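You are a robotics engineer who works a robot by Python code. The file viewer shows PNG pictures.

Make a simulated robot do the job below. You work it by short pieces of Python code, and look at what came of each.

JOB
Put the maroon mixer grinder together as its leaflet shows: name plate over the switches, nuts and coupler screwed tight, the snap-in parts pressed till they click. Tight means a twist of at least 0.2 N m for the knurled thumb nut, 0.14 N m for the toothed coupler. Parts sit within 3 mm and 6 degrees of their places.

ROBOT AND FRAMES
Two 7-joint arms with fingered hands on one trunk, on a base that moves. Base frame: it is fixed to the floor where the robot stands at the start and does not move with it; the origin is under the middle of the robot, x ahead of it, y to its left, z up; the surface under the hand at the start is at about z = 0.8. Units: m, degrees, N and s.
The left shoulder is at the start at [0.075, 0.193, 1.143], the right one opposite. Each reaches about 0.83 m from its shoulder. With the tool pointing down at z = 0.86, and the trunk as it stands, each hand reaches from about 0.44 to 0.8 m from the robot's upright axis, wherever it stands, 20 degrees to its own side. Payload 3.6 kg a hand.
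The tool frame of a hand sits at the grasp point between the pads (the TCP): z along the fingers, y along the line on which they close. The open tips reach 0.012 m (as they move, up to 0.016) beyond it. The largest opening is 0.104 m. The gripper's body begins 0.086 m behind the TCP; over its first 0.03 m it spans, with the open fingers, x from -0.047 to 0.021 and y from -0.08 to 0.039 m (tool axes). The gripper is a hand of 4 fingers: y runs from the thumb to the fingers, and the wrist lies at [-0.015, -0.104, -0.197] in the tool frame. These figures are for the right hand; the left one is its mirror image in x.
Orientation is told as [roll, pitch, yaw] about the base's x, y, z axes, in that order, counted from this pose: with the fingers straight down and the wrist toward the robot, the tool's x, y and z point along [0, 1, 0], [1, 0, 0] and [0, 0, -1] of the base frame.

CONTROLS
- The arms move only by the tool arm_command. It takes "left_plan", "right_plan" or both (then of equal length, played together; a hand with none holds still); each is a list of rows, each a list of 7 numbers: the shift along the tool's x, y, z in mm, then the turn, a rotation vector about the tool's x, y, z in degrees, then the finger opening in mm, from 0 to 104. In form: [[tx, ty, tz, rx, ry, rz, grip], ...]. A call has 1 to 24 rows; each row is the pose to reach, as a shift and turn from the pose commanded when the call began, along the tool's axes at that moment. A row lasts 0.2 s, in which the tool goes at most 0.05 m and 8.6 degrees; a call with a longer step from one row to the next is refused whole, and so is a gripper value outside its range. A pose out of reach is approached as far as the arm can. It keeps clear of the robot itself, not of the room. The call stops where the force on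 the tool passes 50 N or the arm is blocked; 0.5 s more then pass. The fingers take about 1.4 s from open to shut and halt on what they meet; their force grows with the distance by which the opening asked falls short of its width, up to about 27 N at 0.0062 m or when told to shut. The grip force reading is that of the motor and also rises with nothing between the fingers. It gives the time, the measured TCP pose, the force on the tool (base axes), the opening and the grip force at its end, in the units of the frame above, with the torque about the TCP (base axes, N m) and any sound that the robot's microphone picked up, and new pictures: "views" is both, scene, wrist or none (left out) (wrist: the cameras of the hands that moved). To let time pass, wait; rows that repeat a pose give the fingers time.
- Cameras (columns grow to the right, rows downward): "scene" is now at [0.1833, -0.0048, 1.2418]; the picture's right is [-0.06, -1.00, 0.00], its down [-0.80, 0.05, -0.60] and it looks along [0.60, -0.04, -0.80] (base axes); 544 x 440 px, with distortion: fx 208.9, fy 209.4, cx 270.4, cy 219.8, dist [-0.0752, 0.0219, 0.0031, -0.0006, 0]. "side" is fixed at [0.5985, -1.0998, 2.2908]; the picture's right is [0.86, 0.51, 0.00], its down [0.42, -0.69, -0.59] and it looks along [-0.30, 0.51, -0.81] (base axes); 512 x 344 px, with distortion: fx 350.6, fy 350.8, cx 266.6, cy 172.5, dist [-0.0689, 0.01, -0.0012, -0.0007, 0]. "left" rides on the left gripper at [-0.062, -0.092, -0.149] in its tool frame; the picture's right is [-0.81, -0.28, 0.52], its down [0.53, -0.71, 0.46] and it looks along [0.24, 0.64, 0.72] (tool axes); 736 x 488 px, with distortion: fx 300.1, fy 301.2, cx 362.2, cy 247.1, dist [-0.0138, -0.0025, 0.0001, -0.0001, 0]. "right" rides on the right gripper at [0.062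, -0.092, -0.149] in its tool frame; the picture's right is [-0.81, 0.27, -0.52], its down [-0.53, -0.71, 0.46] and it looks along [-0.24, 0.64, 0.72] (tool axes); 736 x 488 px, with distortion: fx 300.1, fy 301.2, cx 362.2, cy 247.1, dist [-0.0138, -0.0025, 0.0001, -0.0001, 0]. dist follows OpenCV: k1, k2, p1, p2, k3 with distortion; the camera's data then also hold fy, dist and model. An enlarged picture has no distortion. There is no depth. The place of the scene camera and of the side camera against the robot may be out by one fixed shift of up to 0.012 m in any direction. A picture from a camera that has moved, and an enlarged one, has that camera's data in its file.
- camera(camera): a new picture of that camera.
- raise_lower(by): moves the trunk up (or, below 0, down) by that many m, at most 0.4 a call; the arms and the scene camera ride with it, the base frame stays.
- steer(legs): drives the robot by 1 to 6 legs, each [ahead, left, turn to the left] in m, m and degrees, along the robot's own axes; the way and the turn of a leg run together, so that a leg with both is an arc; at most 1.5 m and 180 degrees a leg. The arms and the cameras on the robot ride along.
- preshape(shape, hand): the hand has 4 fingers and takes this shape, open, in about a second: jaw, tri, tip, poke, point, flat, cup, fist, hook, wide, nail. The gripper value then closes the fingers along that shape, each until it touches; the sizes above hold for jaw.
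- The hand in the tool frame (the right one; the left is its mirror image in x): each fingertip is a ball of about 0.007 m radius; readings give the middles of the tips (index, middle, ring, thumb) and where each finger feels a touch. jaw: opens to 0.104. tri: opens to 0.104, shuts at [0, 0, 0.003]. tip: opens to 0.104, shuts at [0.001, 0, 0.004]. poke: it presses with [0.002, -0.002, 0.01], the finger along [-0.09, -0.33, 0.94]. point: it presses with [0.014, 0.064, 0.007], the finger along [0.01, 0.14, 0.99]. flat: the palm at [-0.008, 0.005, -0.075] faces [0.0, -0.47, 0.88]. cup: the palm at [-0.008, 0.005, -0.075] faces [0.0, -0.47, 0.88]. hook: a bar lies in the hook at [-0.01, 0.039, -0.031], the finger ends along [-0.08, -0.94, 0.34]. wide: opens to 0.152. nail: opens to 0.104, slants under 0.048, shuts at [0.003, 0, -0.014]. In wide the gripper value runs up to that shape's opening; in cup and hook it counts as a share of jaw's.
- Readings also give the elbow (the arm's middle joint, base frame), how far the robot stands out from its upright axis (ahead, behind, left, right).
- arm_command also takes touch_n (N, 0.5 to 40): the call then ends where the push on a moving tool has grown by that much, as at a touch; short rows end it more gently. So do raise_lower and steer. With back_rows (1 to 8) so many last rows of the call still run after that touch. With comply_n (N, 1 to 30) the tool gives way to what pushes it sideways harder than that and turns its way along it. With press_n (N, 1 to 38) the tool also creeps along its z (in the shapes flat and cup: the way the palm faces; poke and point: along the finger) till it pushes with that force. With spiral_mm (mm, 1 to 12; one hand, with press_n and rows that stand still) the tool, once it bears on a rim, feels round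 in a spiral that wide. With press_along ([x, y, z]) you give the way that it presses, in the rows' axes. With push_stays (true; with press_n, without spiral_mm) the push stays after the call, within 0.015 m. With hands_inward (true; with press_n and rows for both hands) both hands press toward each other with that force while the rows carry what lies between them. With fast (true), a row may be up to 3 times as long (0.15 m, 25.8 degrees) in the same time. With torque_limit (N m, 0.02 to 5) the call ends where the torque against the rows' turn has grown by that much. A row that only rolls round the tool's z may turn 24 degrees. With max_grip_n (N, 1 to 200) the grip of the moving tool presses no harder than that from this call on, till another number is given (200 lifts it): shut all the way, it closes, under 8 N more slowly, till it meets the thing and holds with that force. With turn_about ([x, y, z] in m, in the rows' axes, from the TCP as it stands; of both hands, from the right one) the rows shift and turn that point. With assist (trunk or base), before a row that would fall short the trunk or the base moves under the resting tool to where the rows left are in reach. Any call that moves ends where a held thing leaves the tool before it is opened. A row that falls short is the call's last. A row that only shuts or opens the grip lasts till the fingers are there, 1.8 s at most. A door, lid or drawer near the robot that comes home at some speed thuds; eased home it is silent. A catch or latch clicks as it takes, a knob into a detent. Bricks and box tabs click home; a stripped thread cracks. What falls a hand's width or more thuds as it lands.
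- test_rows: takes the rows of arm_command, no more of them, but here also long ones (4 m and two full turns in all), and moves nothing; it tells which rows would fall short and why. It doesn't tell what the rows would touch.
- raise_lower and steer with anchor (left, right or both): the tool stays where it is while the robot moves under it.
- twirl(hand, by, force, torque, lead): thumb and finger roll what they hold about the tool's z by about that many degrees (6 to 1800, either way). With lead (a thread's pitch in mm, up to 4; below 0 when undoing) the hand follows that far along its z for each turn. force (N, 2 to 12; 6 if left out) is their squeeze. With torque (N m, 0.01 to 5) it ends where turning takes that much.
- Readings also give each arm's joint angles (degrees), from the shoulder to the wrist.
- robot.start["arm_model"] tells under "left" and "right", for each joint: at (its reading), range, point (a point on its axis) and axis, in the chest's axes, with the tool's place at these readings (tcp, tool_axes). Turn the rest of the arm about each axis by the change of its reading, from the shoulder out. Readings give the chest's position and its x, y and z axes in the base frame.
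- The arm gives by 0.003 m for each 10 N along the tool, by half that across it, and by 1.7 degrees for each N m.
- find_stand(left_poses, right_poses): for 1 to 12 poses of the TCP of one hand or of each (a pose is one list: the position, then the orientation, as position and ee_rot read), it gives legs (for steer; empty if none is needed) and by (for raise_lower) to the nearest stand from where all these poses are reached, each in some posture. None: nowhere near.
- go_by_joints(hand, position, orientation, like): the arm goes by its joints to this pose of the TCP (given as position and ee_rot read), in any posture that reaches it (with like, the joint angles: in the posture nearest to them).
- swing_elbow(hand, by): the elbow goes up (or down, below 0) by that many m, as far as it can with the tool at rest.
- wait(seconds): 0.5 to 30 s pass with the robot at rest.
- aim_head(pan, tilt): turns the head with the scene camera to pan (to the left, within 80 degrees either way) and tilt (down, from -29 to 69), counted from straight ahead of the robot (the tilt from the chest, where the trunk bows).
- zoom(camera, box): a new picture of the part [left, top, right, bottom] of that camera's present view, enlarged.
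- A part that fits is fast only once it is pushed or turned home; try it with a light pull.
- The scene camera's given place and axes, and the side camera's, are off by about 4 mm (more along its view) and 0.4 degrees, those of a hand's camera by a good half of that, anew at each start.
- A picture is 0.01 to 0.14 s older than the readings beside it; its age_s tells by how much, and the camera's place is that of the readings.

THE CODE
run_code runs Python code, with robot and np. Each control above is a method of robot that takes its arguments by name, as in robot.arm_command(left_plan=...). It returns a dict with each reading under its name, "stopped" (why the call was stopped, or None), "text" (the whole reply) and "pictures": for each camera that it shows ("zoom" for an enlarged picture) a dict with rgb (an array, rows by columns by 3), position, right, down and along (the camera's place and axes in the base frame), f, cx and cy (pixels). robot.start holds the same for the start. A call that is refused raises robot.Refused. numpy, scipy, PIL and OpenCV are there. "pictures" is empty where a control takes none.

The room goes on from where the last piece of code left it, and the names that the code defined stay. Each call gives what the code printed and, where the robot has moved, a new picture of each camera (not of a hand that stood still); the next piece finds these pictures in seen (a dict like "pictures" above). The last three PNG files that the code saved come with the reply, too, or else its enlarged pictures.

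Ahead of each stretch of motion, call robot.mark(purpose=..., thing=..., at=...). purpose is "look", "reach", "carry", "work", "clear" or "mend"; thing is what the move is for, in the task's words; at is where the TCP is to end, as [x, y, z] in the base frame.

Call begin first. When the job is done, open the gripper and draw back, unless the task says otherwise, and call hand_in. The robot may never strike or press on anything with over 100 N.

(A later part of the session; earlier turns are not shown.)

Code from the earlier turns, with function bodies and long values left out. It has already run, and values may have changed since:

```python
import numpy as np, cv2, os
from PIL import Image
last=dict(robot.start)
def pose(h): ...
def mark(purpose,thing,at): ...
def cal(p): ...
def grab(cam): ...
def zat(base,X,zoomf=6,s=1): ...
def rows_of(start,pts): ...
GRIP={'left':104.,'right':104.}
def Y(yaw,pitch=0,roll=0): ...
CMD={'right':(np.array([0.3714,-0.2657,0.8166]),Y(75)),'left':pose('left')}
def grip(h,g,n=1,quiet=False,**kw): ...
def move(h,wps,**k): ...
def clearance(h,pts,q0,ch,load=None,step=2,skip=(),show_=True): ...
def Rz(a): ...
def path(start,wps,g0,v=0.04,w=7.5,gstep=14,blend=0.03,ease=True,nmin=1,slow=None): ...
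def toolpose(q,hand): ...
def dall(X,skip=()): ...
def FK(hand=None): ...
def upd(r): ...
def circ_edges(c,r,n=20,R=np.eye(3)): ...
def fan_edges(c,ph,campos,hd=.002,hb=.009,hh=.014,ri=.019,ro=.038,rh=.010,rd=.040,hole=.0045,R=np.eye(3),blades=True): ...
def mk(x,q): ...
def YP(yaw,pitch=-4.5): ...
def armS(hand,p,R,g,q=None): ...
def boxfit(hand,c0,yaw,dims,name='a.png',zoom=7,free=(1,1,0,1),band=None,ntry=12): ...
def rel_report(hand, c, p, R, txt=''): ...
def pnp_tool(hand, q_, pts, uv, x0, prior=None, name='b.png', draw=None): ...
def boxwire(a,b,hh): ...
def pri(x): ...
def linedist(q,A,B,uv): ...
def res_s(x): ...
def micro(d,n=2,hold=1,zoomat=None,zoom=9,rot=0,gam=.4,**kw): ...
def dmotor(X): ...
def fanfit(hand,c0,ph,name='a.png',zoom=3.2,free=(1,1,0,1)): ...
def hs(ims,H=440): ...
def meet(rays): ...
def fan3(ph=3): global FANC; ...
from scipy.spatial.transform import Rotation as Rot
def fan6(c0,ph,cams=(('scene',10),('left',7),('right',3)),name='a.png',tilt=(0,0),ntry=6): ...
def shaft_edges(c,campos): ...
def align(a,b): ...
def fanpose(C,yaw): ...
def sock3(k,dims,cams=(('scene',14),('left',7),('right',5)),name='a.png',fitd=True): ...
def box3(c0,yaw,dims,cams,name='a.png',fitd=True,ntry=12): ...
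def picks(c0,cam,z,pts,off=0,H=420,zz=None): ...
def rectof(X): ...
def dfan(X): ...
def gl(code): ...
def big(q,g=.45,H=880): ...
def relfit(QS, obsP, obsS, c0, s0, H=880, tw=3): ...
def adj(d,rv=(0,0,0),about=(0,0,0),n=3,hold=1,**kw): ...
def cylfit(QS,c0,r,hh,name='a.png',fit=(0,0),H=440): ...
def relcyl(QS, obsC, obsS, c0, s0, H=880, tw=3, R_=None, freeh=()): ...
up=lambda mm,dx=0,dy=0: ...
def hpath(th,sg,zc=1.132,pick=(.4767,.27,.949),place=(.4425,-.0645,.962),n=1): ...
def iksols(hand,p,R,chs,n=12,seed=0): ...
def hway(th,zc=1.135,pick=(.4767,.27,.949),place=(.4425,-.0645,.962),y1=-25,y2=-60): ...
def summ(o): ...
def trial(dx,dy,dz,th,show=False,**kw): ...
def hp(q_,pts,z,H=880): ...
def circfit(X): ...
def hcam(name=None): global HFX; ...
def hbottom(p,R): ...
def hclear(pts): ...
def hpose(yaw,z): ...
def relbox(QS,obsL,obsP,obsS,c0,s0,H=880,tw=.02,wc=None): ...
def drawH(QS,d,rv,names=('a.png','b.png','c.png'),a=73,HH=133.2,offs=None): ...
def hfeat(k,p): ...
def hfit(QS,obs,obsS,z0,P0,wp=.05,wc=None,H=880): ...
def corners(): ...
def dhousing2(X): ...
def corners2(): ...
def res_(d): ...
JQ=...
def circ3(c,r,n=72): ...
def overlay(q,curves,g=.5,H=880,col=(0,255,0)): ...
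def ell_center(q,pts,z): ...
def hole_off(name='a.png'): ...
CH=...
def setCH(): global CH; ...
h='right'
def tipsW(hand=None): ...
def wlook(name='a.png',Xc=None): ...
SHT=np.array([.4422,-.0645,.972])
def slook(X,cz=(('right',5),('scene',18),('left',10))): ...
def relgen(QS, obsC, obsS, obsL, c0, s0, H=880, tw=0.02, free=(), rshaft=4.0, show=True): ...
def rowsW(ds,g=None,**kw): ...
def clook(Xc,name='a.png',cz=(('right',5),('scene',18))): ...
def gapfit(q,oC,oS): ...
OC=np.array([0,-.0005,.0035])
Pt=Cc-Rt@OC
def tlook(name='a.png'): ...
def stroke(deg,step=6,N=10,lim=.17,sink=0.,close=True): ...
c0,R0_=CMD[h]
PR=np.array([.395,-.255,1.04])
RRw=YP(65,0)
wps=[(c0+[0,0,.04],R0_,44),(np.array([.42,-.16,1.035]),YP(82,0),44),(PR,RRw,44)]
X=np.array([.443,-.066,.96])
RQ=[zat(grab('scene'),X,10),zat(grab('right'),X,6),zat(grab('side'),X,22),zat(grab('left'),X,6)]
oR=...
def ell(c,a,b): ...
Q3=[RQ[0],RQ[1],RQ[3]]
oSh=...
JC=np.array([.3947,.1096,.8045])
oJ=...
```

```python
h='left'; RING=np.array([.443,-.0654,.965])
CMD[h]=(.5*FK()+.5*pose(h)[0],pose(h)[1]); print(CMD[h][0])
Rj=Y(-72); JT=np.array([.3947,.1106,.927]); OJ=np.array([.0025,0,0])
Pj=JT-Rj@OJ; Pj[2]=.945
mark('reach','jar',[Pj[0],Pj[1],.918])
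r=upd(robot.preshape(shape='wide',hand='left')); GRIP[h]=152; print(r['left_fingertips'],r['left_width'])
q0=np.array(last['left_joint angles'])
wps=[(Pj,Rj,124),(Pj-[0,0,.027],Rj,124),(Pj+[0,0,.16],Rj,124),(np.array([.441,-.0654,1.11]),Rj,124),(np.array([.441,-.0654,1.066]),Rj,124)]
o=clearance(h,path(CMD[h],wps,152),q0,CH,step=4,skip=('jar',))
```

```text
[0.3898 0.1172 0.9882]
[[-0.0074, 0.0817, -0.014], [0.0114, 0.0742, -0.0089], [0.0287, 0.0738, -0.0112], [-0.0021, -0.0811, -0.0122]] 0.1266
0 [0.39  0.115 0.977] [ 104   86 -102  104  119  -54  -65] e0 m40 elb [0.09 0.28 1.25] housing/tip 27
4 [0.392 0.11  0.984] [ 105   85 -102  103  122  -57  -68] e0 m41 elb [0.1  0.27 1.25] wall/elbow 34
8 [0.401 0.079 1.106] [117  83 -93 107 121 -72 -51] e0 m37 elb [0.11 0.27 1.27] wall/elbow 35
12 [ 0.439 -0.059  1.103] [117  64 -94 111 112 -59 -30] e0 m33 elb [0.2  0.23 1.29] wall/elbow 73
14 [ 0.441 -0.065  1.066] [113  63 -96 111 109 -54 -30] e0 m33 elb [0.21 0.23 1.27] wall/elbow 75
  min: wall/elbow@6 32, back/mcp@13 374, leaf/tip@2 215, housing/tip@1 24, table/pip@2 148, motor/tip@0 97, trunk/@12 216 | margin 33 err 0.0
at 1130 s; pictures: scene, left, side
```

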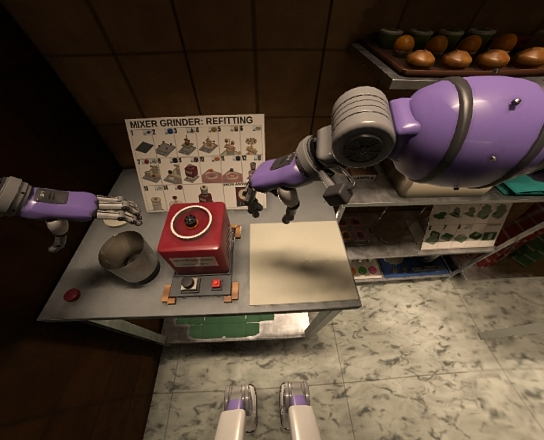

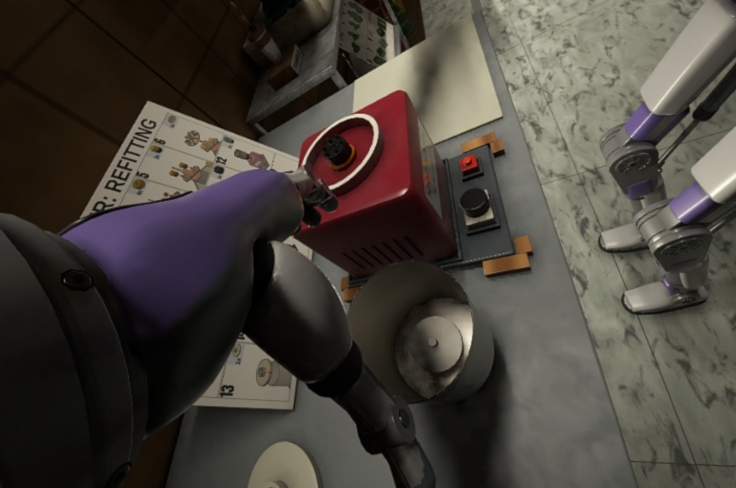

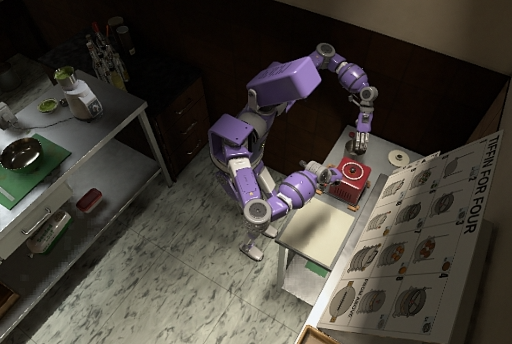

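```python
r=move(h,[(Pj+[0,0,-.003],Rj,122)],gstep=12,hold=2); print(r['left_fingertips'],FK())
def jlook(JT):
    Q=[zat(grab('scene'),JT+[0,0,.02],6),zat(grab('left'),JT,1.6),zat(grab('right'),JT+[0,0,.02],7)]; T=tipsW(); print(np.round(T,4))
    for q,n in zip(Q,'abc'): Image.fromarray(overlay(q,[circ3(JT,.0537,48),T],.55,760)).save(n+'.png')
    return Q
JQ2=jlook(JT)
```

```text
t=1132.4 stop=None pos=[0.3911, 0.109, 0.9428] rot=[0.1, 0.3, -71.7] F=[0.0, -0.1, -0.3] T=[0.0, -0.01, 0.02] w=0.1227 g=0.1
   q=[99.0, 82.5, -103.2, 100.1, 122.7, -51.3, -72.8] elbow=[0.1083, 0.2711, 1.2497]
   > left joints allow a turn about the tool's z of: [140.0, -40.0]
   meas-cmd [-1.2 -0.8  0.8]
[[-0.0065, 0.0679, -0.0032], [0.0111, 0.0673, -0.0012], [0.0271, 0.0688, -0.0048], [-0.0004, -0.0691, -0.0038]] [0.3911 0.111  0.9414]
[[0.4062 0.0425 0.9456]
 [0.4228 0.0486 0.9437]
 [0.4384 0.0522 0.9473]
 [0.369  0.1745 0.947 ]]
at 1132 s; pictures: scene, left, side, a.png, b.png, c.png
```

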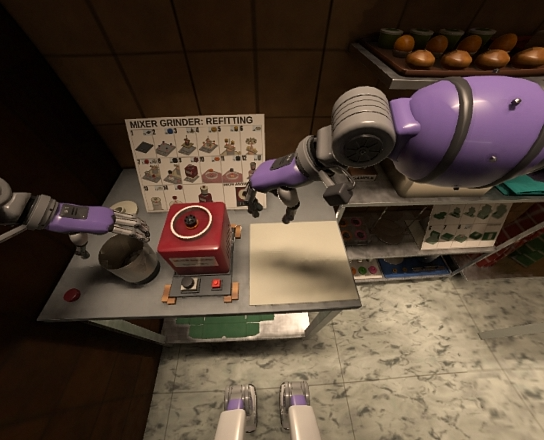

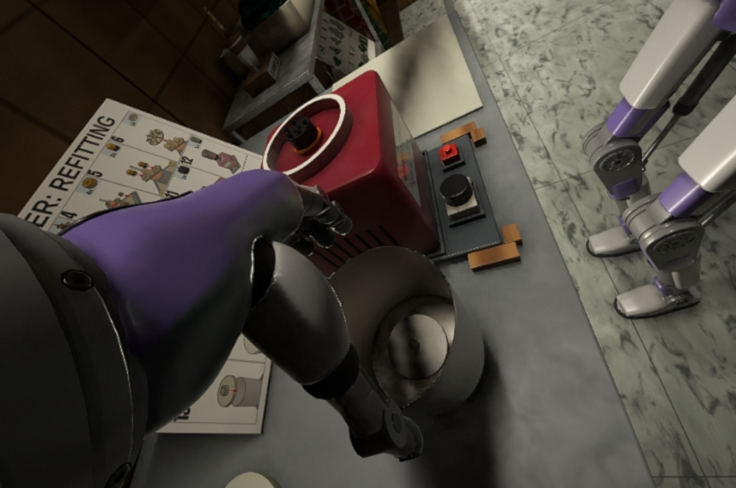

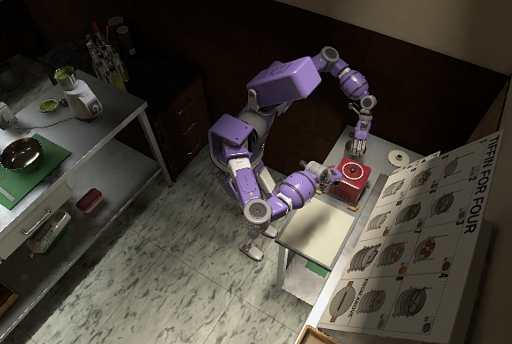

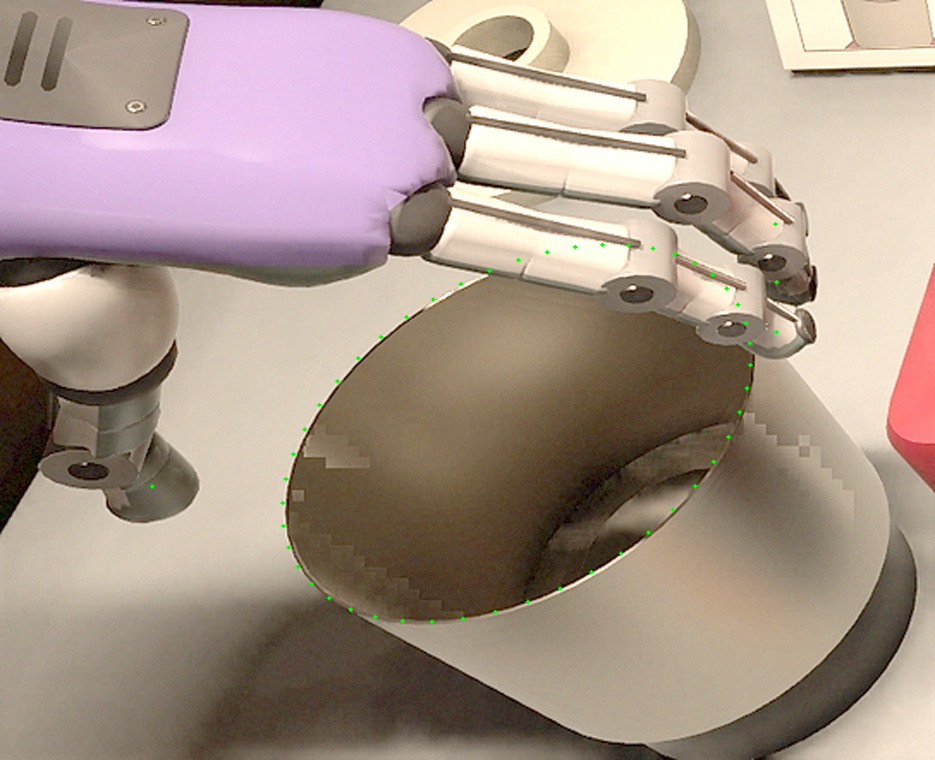

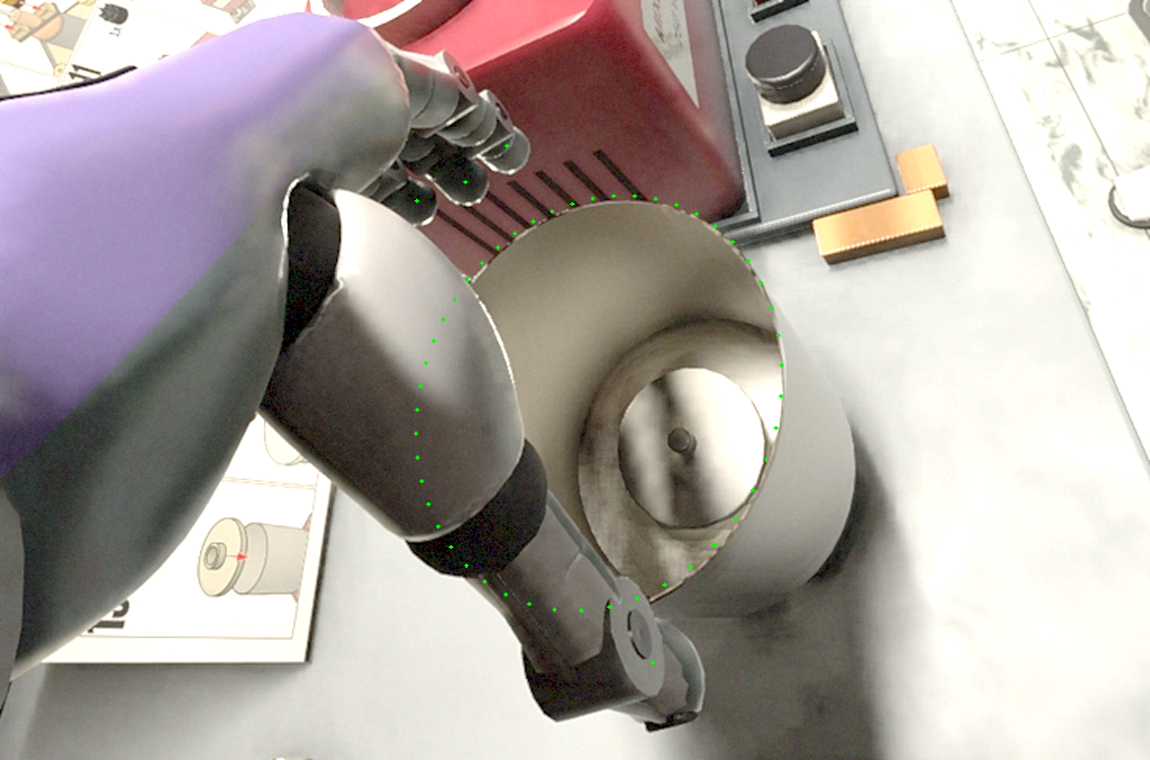

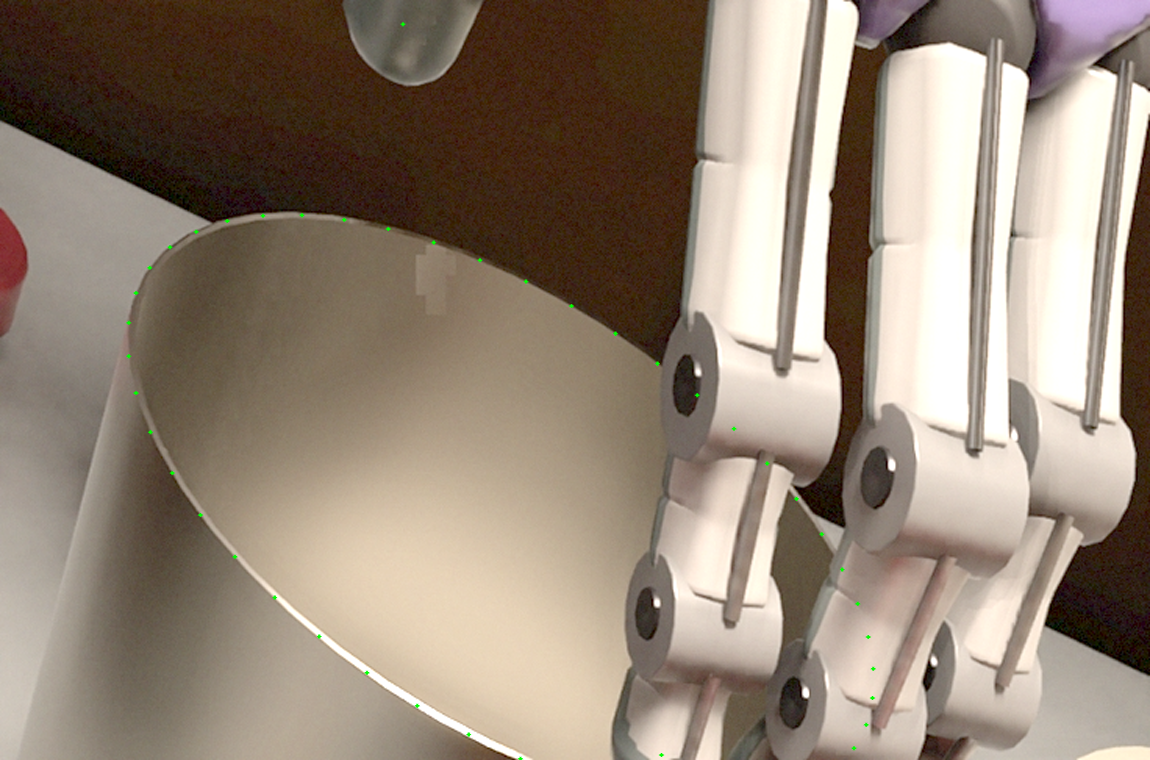

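```python
def onplane(q_,px,xt,H=760,hand='left'):
    q=cal(q_); p,R=pose(hand); A=hp(q_,[px],1.0,H)[0]; o=np.array(q['position']); d=R.T@(A-o); o2=R.T@(o-p); t=(xt-o2[0])/d[0]; return np.round((o2+t*d)*1000,1)
for n,px,xt in [('iPIP',(635,294),-.0145),('iDIP',(731,327),-.0135),('mPIP',(686,203),.003),('mDIP',(770,262),.004),('tIP',(88,470),-.0095)]: print(n,onplane(JQ2[0],px,xt))
for n,px,xt in [('tIP',(640,632),-.0095),('iPIP',(462,76),-.0145),('iDIP',(503,112),-.0135)]: print('L',n,onplane(JQ2[1],px,xt))
print(last['left_fingertips'])
print(circfit(hp(JQ2[1],[(480,270),(530,223),(600,202),(660,205),(720,238),(765,295),(782,370),(770,460),(730,545),(680,590)],.927,760)),toolpose(JQ2[1],h)[0])
```

```text
iPIP [-14.5  53.8 -40. ]
iDIP [-13.5  64.3 -18.1]
mPIP [  3.   67.5 -46.3]
mDIP [  4.   72.9 -17.2]
tIP [ -9.5 -66.  -26. ]
L tIP [ -9.5 -68.1 -25.9]
L iPIP [-14.5  61.4 -37.6]
L iDIP [-13.5  67.  -15.2]
[[-0.0065, 0.0679, -0.0032], [0.0111, 0.0673, -0.0012], [0.0271, 0.0688, -0.0048], [-0.0004, -0.0691, -0.0038]]
(array([0.3955, 0.1129]), 0.0544) [0.3917 0.1105 0.9418]
at 1132 s; pictures: none, as the robot has not moved
```

```python
r=adj([1,1.2,-23],n=4,hold=1)
r=grip(h,0,max_grip_n=10); print(r.get('left_touch'),FK())
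JQ2=jlook(JT)
```

```text
t 1133.6 stop  moved [  2.4   0.5 -23.2] fk [0.3935 0.1115 0.9182] rot [0.0, 0.3, -71.7] F [0.5, 1.1, 0.0] w 0.1228 0.1
t=1134.9 stop=None pos=[0.3939, 0.11, 0.9188] rot=[0.1, 0.3, -71.6] F=[-0.5, -0.1, 1.4] T=[0.04, 0.03, 0.01] w=0.1042 g=10.1
   q=[95.9, 80.5, -103.8, 97.5, 124.2, -48.7, -75.9] elbow=[0.1177, 0.268, 1.2409]
   > left_touch: [[-0.006, 0.0518, -0.0065], [0.0102, 0.0523, 0.0042], -, [0.0006, -0.0536, -0.005]]
   > left joints allow a turn about the tool's z of: [140.0, -30.0]
   tips [[-0.0063, 0.0593, 0.0022], [0.011, 0.0577, 0.0046], [0.0275, 0.054, 0.0003], [0.0003, -0.0621, 0.0008]]
[[-0.006, 0.0518, -0.0065], [0.0102, 0.0523, 0.0042], None, [0.0006, -0.0536, -0.005]] [0.393  0.1118 0.9182]
[[0.4066 0.0518 0.9163]
 [0.4226 0.0587 0.9139]
 [0.437  0.0674 0.9183]
 [0.3746 0.169  0.9183]]
at 1135 s; pictures: scene, left, side, a.png, b.png, c.png
```

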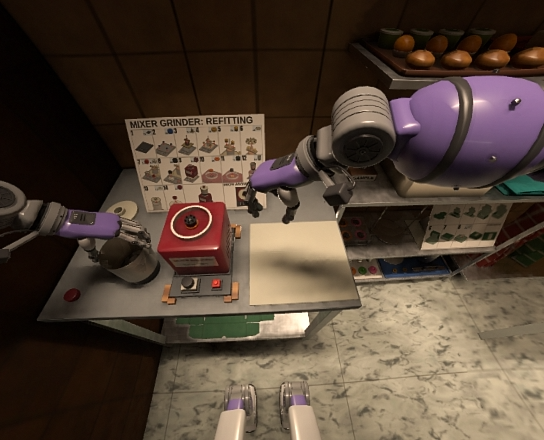

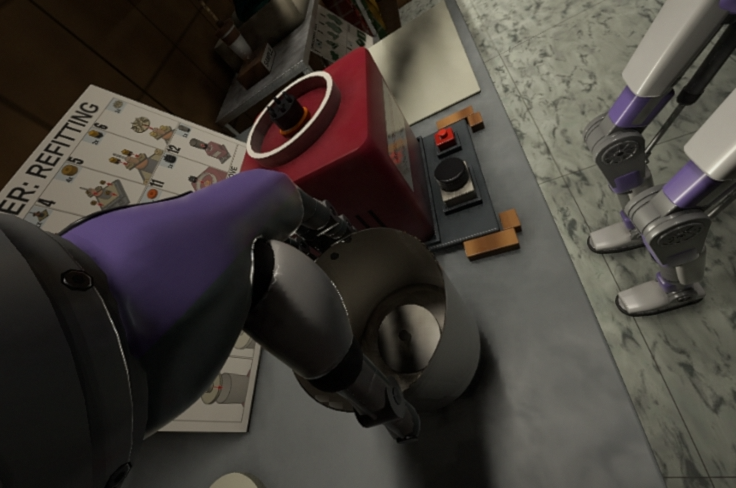

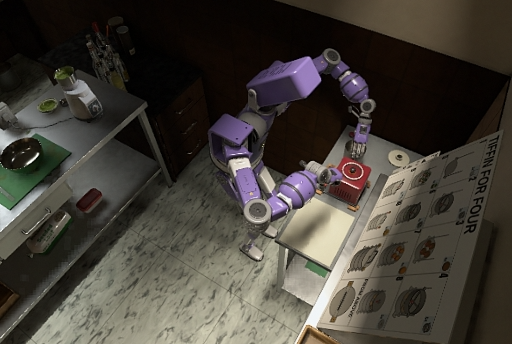

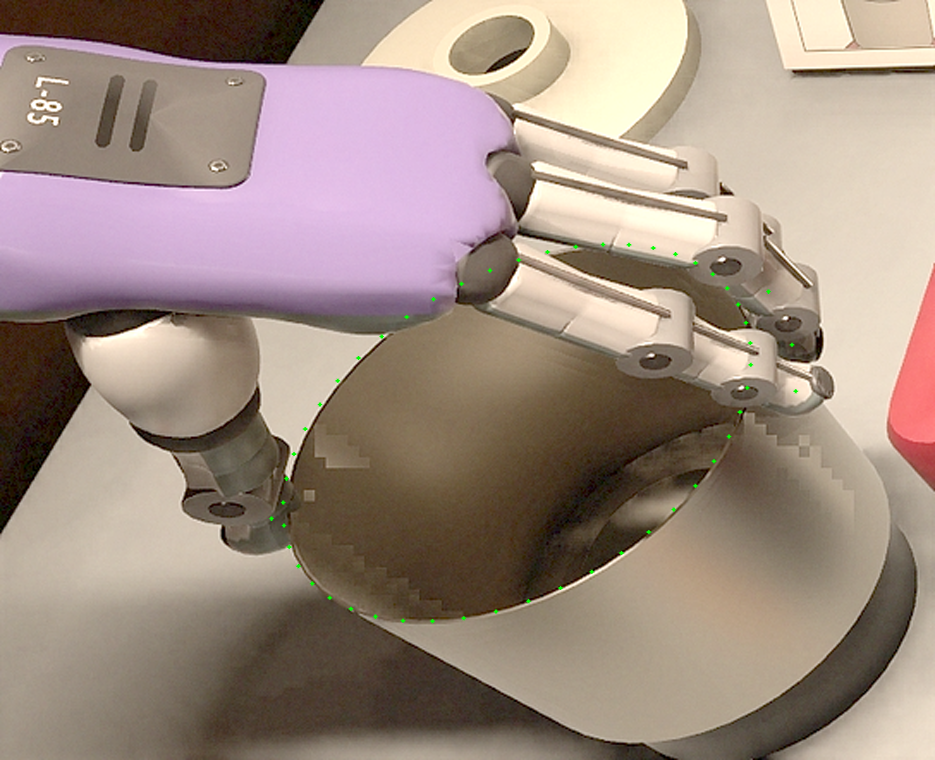

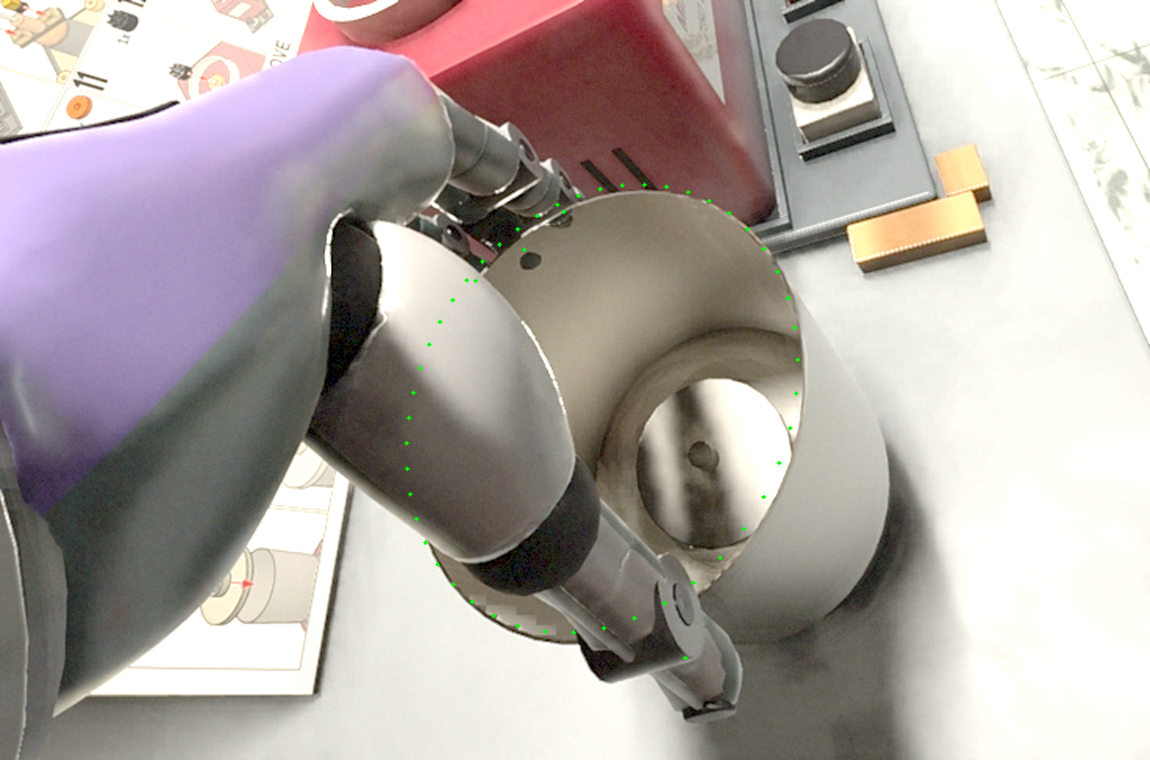

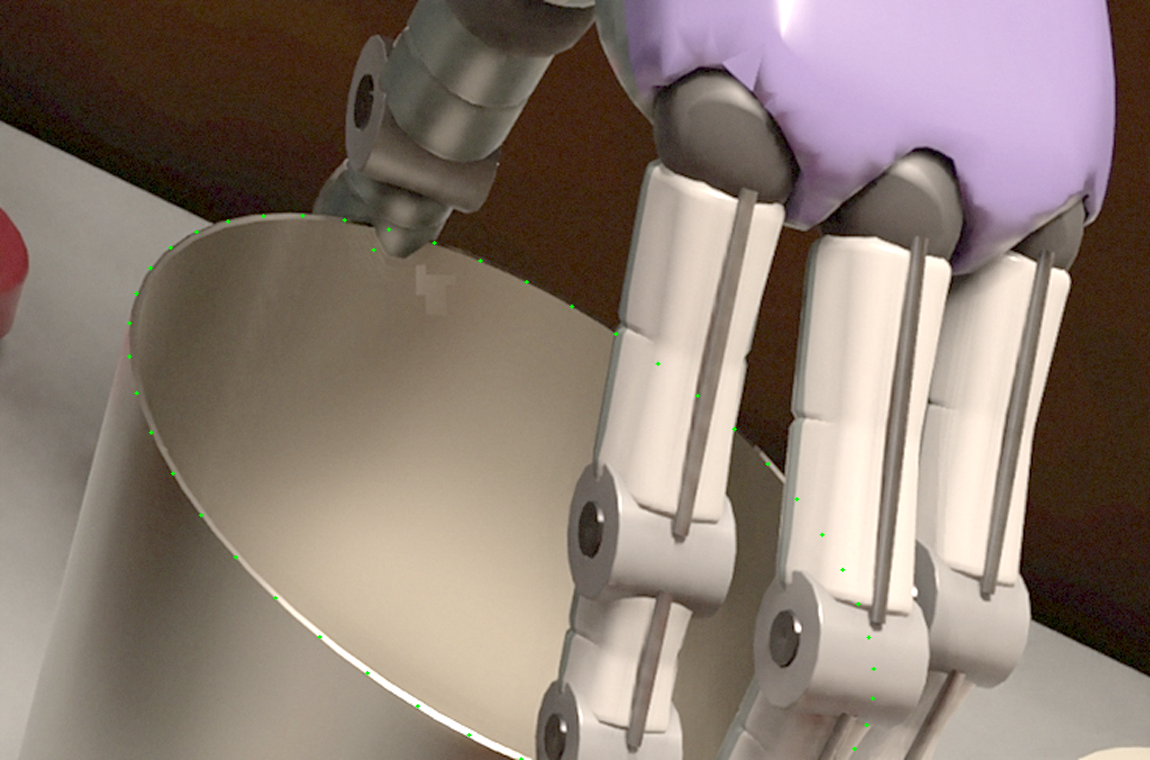

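```python
mark('carry','jar',[.441,-.0654,1.066])
c0,Rj=CMD[h]
r=move(h,[(c0+[0,0,.022],Rj,0)],v=.009,ease=False,check=False); print(r['left_fingertips'],r.get('left_mean force'))
X=JT+[0,0,-.04]
JQ3=[zat(grab('scene'),X,6),zat(grab('left'),X,2.2),zat(grab('right'),X,5)]
def jarcurves(B,tilt=(0,0)):
    Rr=Rot.from_rotvec(np.radians([*tilt,0])).as_matrix(); return [B+(circ3([0,0,z],r,48))@Rr.T for z,r in ((0,.0437),(.035,.0501),(.1227,.0537))]
for q,n in zip(JQ3,'abc'): Image.fromarray(overlay(q,jarcurves(np.array([.3947,.1104,.8045+.021])),.5)).save(n+'.png')
```

```text
t=1136.3 stop=stopped in row 3 (left hand): the held thing left the tool; the commanded pose is now the measured one pos=[0.3939, 0.1102, 0.9407] rot=[0.1, 0.3, -71.6] F=[0.2, 0.2, 0.1] T=[-0.01, -0.01, 0.01] w=0.082 g=0.2
   q=[97.8, 82.2, -101.9, 99.4, 122.8, -51.6, -73.0] elbow=[0.1134, 0.2699, 1.2439]
   > left joints allow a turn about the tool's z of: [140.0, -40.0]
   > stopped in row 3 (left hand): the held thing left the tool; the commanded pose is now the measured one
   meas-cmd [0. 0. 0.]
[[-0.0058, 0.0483, 0.0047], [0.0105, 0.0437, 0.0043], [0.027, 0.0471, 0.0004], [0.0005, -0.0482, 0.0023]] None
at 1139 s; pictures: scene, left, side, a.png, b.png, c.png
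```

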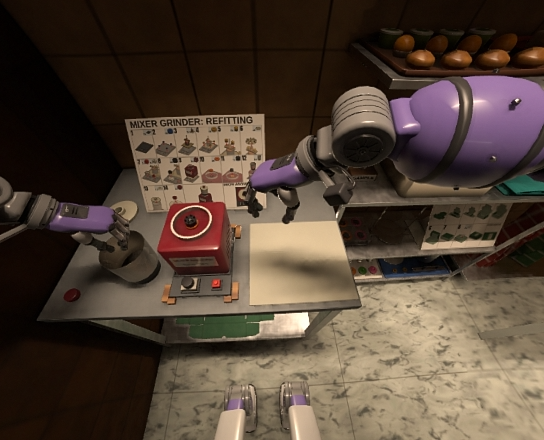

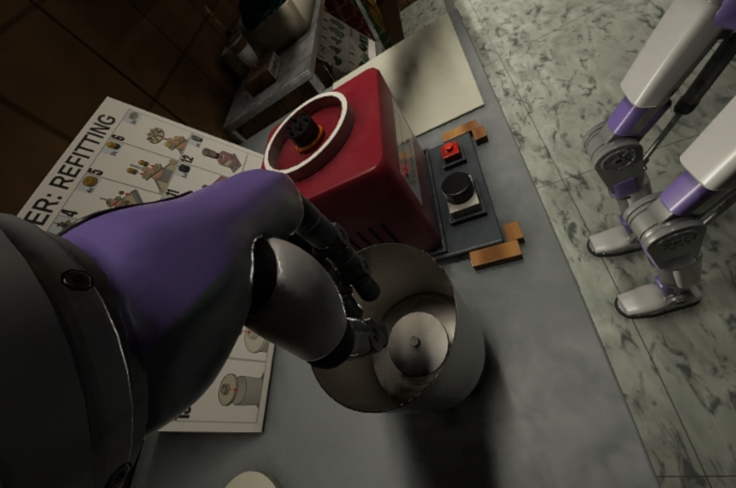

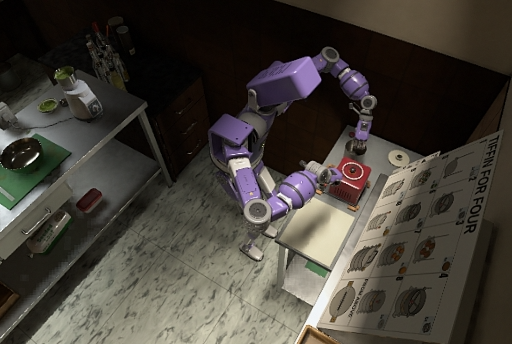

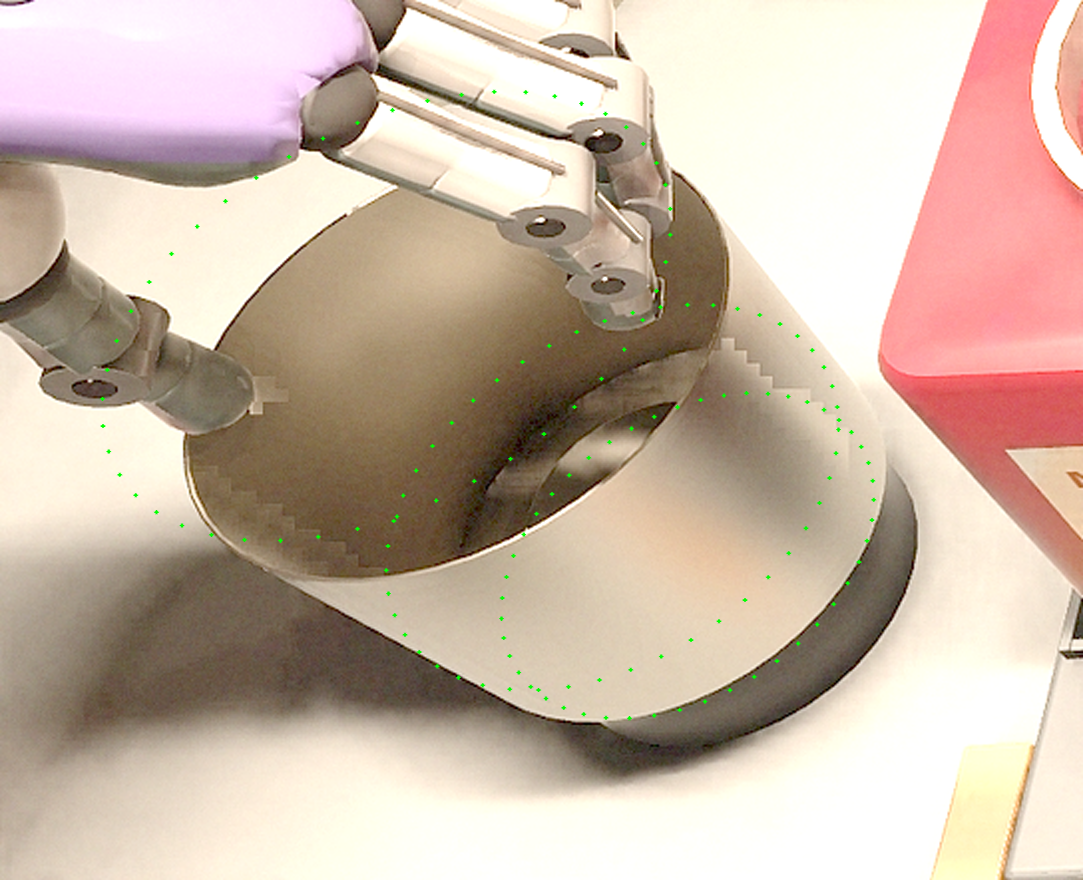

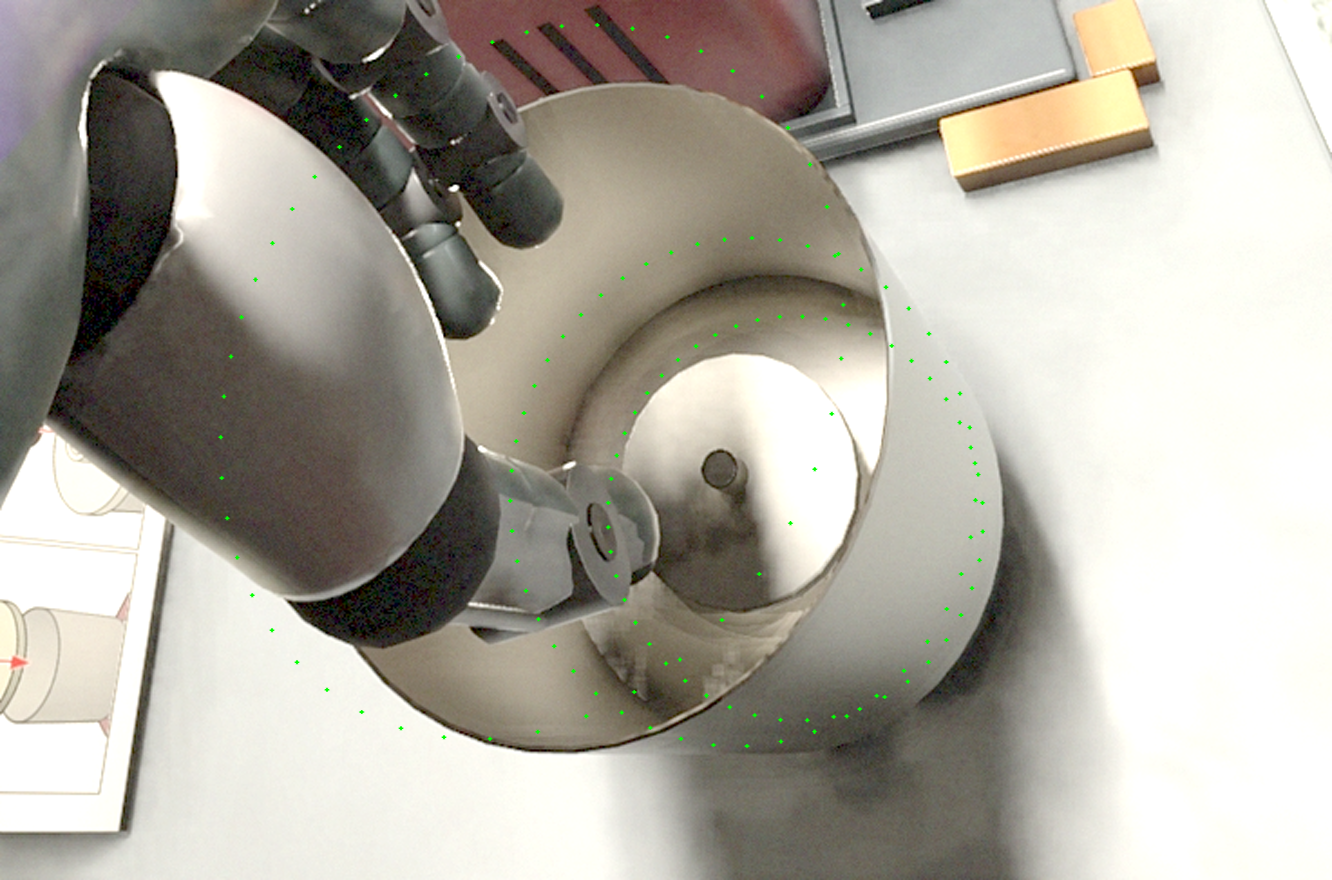

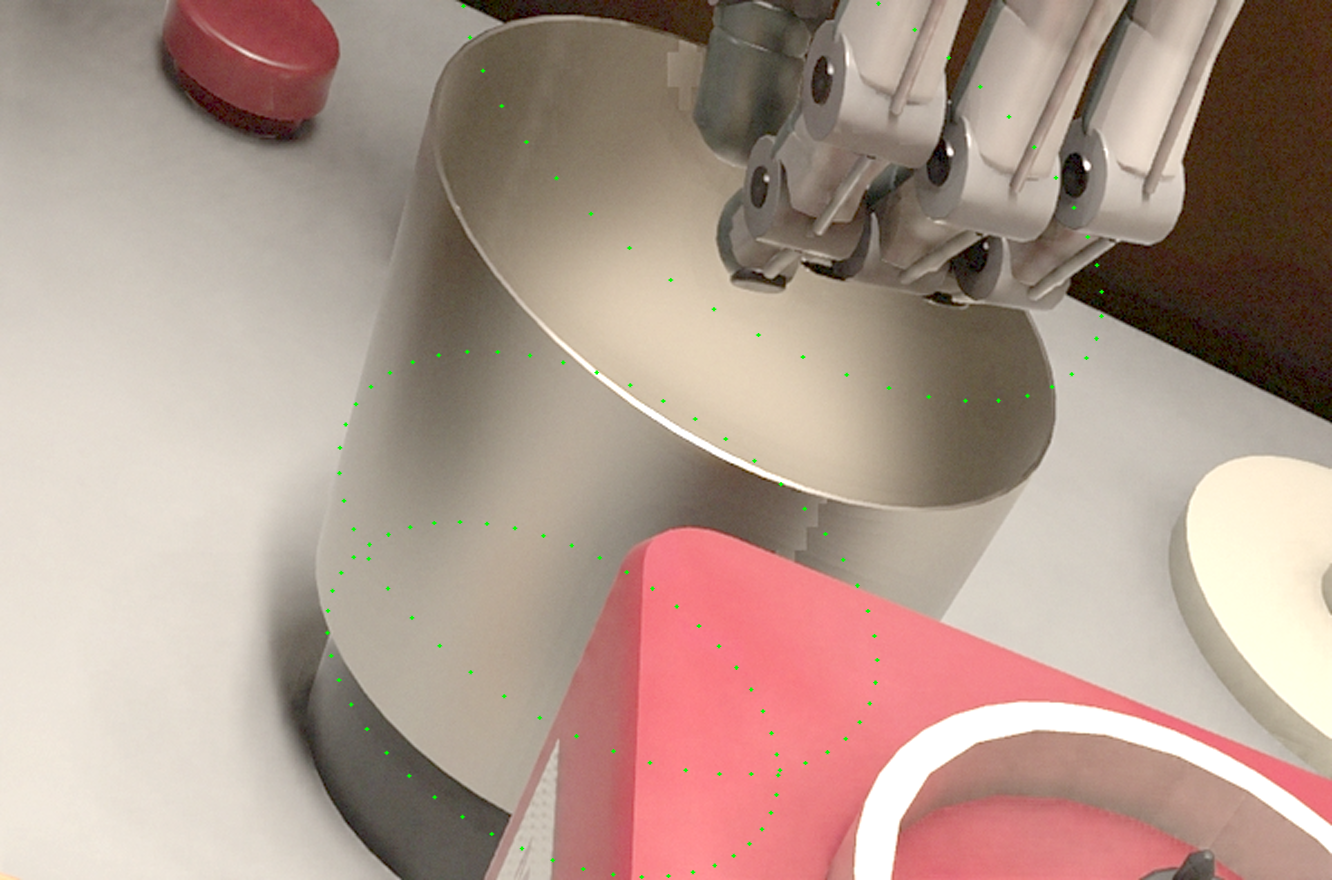

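```python
def onplane2(q_,px,xt,p,R,H=760):
    q=cal(q_); A=hp(q_,[px],1.0,H)[0]; o=np.array(q['position']); d=R.T@(A-o); o2=R.T@(o-p); t=(xt-o2[0])/d[0]; return np.round((o2+t*d)*1000,1)
pg=np.array([.3935,.1108,.9185])
for n,px,xt in [('iPIP',(653,360),-.0145),('iDIP',(744,390),-.0135),('mPIP',(725,266),.003),('mDIP',(789,323),.004),('tIP',(226,510),-.0095)]: print(n,onplane2(JQ2[0],px,xt,pg,Rj))
print('L tIP',onplane2(JQ2[1],(683,602),-.0095,*toolpose(JQ2[1],h)))
rr=robot.camera(camera='left'); print([k for k in rr.keys()]); print(rr['text'][:600])
Q=[zat(grab('scene'),JT+[0,0,.03],6),zat(grab('left'),JT+[0,0,.02],1.8),zat(grab('right'),JT+[0,0,.03],6)]
for q,n in zip(Q,'abc'): Image.fromarray(overlay(q,[circ3(JT,.0537,48)],.55,760)).save(n+'.png')
```

```text
iPIP [-14.5  44.9 -36.1]
iDIP [-13.5  55.1 -13.8]
mPIP [  3.   63.9 -42.3]
mDIP [  4.   65.7 -13.3]
tIP [ -9.5 -57.6 -19.5]
L tIP [ -9.5 -55.3 -16. ]
['stopped', 'text', 'taken', 'pictures']
taken
at 1139 s; pictures: a.png, b.png, c.png
```

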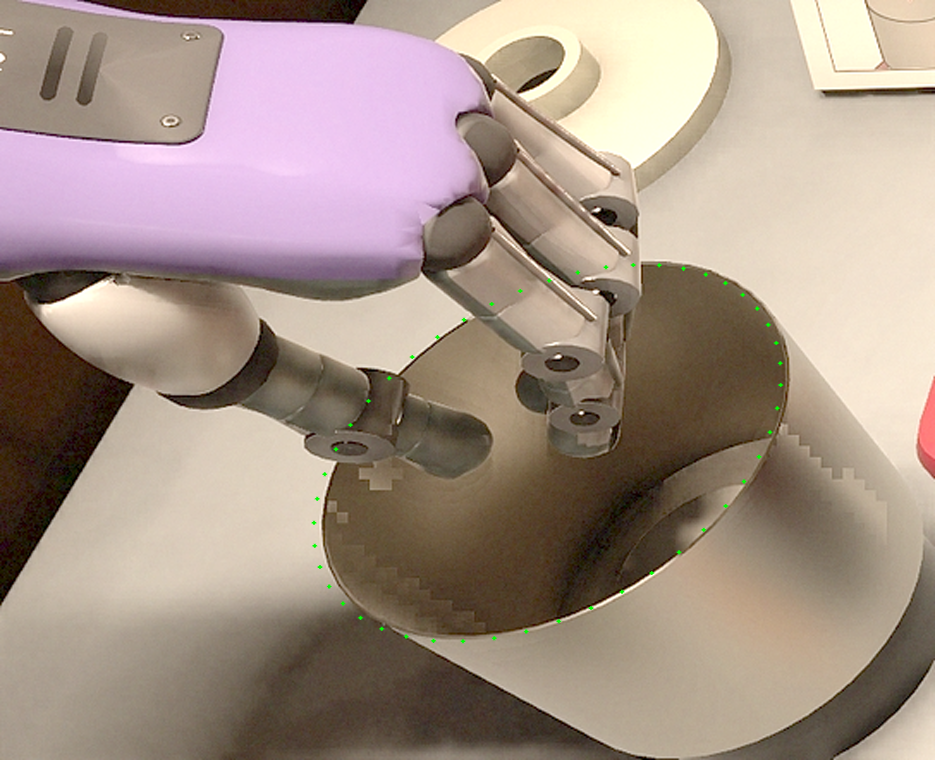

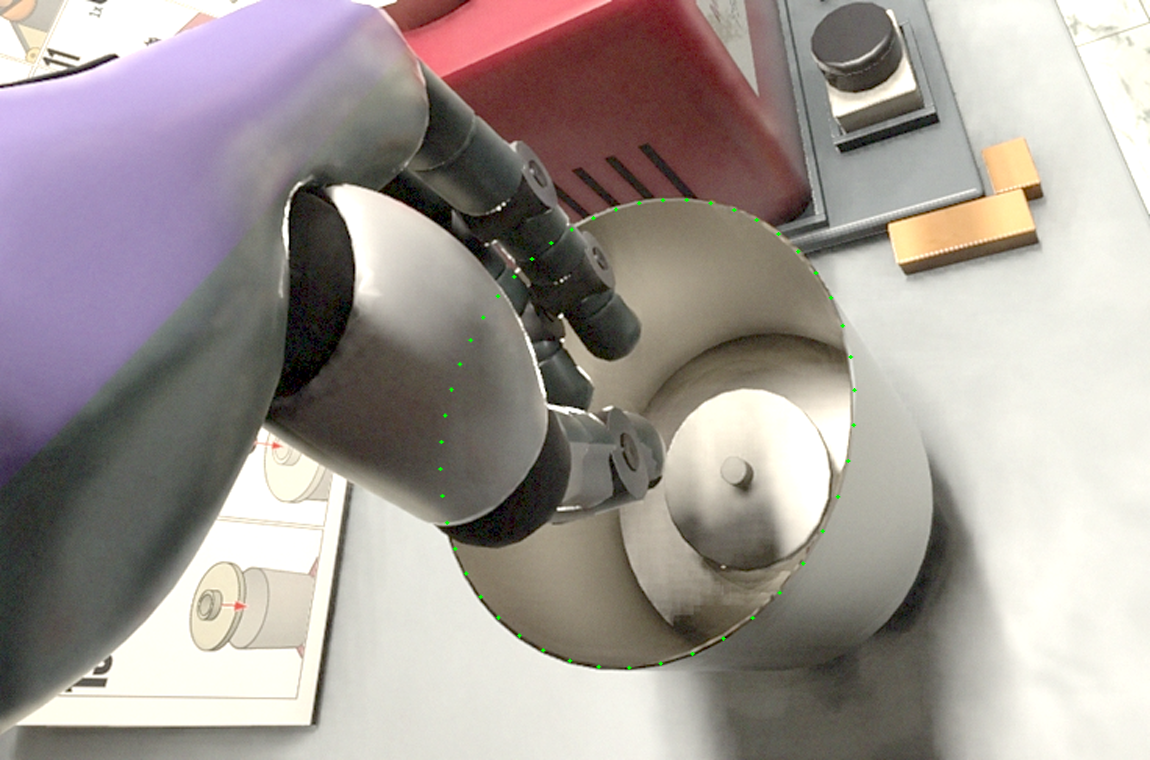

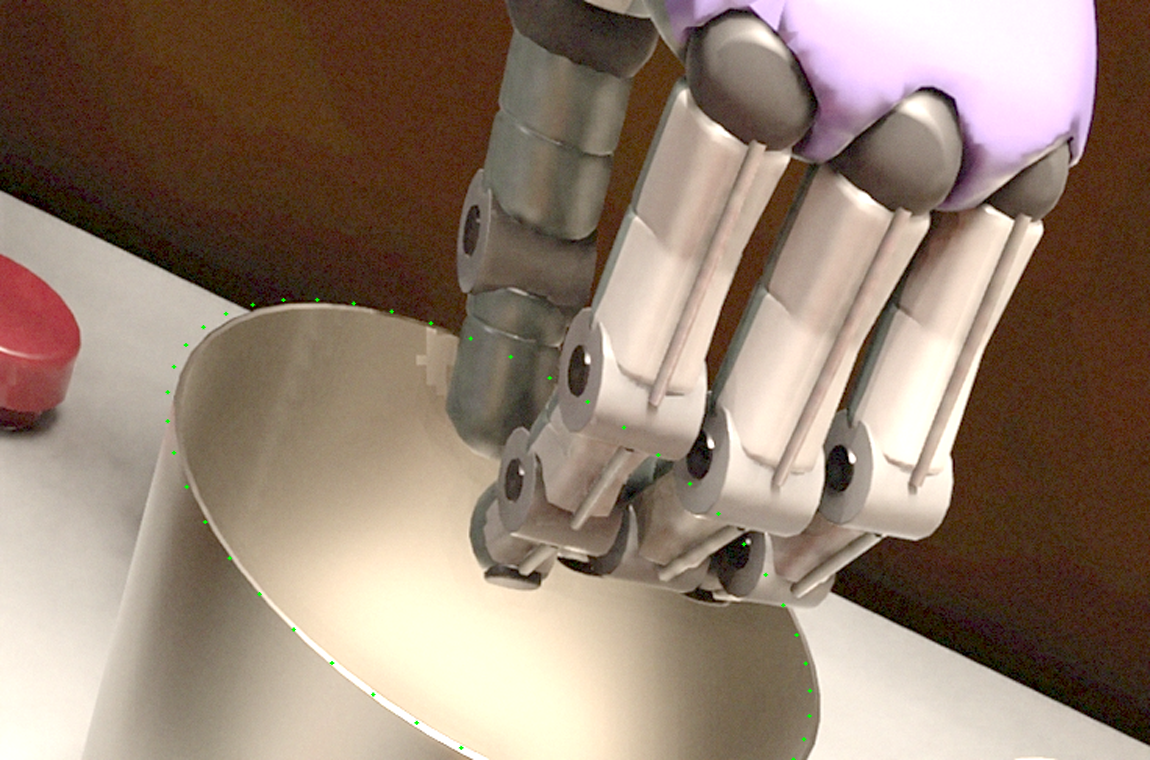

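```python
p_,R_=pose(h); pg=.5*p_+.5*FK()
for n,px,xt in [('iPIP',(562,362),-.0145),('iDIP',(587,418),-.0135),('mPIP',(604,296),.003),('tIP',(350,447),-.0095),('tTip',(458,440),0.),('tMCP',(245,365),0.)]: print(n,onplane2(Q[0],px,xt,pg,R_))
pq,Rq=toolpose(Q[1],h)
for n,px,xt in [('iPIP',(537,177),-.0145),('iDIP',(598,258),-.0135),('iTip',(607,328),-.006),('mTip',(562,385),.010),('tIP',(628,452),-.0095)]: print('L',n,onplane2(Q[1],px,xt,pq,Rq))
for n,px,xt in [('iPIP',(578,370),-.0145),('iDIP',(513,480),-.0135),('mPIP',(702,455),.003),('mDIP',(615,540),.004),('rPIP',(840,466),.019),('rDIP',(735,563),.02),('tIP',(472,230),-.0095)]: print('R',n,onplane2(Q[2],px,xt,pg,R_))
print(circfit(hp(Q[0],[(323,520),(345,590),(400,629),(470,636),(560,618),(660,566),(750,470),(787,380),(775,315),(730,277),(660,262),(420,355)],.927,760)))
print(circfit(hp(Q[1],[(600,217),(680,198),(760,217),(820,280),(852,380),(840,490),(790,583),(700,650),(610,667),(520,636),(465,570)],.927,760)))
```

```text
iPIP [-14.5  28.  -32.1]
iDIP [-13.5  21.1  -8.6]
mPIP [  3.   35.7 -30.9]
tIP [ -9.5 -25.2 -17.4]
tTip [  0.  -14.1   2.3]
tMCP [  0.  -31.8 -43.4]
L iPIP [-14.5  34.  -28.2]
L iDIP [-13.5  23.3  -6.7]
L iTip [-6.  12.8  3.5]
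L mTip [10.   7.3  5.7]
L tIP [ -9.5 -26.  -16.8]
R iPIP [-14.5  24.6 -33.3]
R iDIP [-13.5  18.7 -10.2]
R mPIP [  3.   34.  -32.1]
R mDIP [ 4.  21.8 -7. ]
R rPIP [ 19.   41.8 -41.3]
R rDIP [ 20.   28.6 -13. ]
R tIP [ -9.5 -25.6 -18.7]
(array([0.3958, 0.1091]), 0.0535)
(array([0.3945, 0.1106]), 0.0537)
at 1139 s; pictures: none, as the robot has not moved
```

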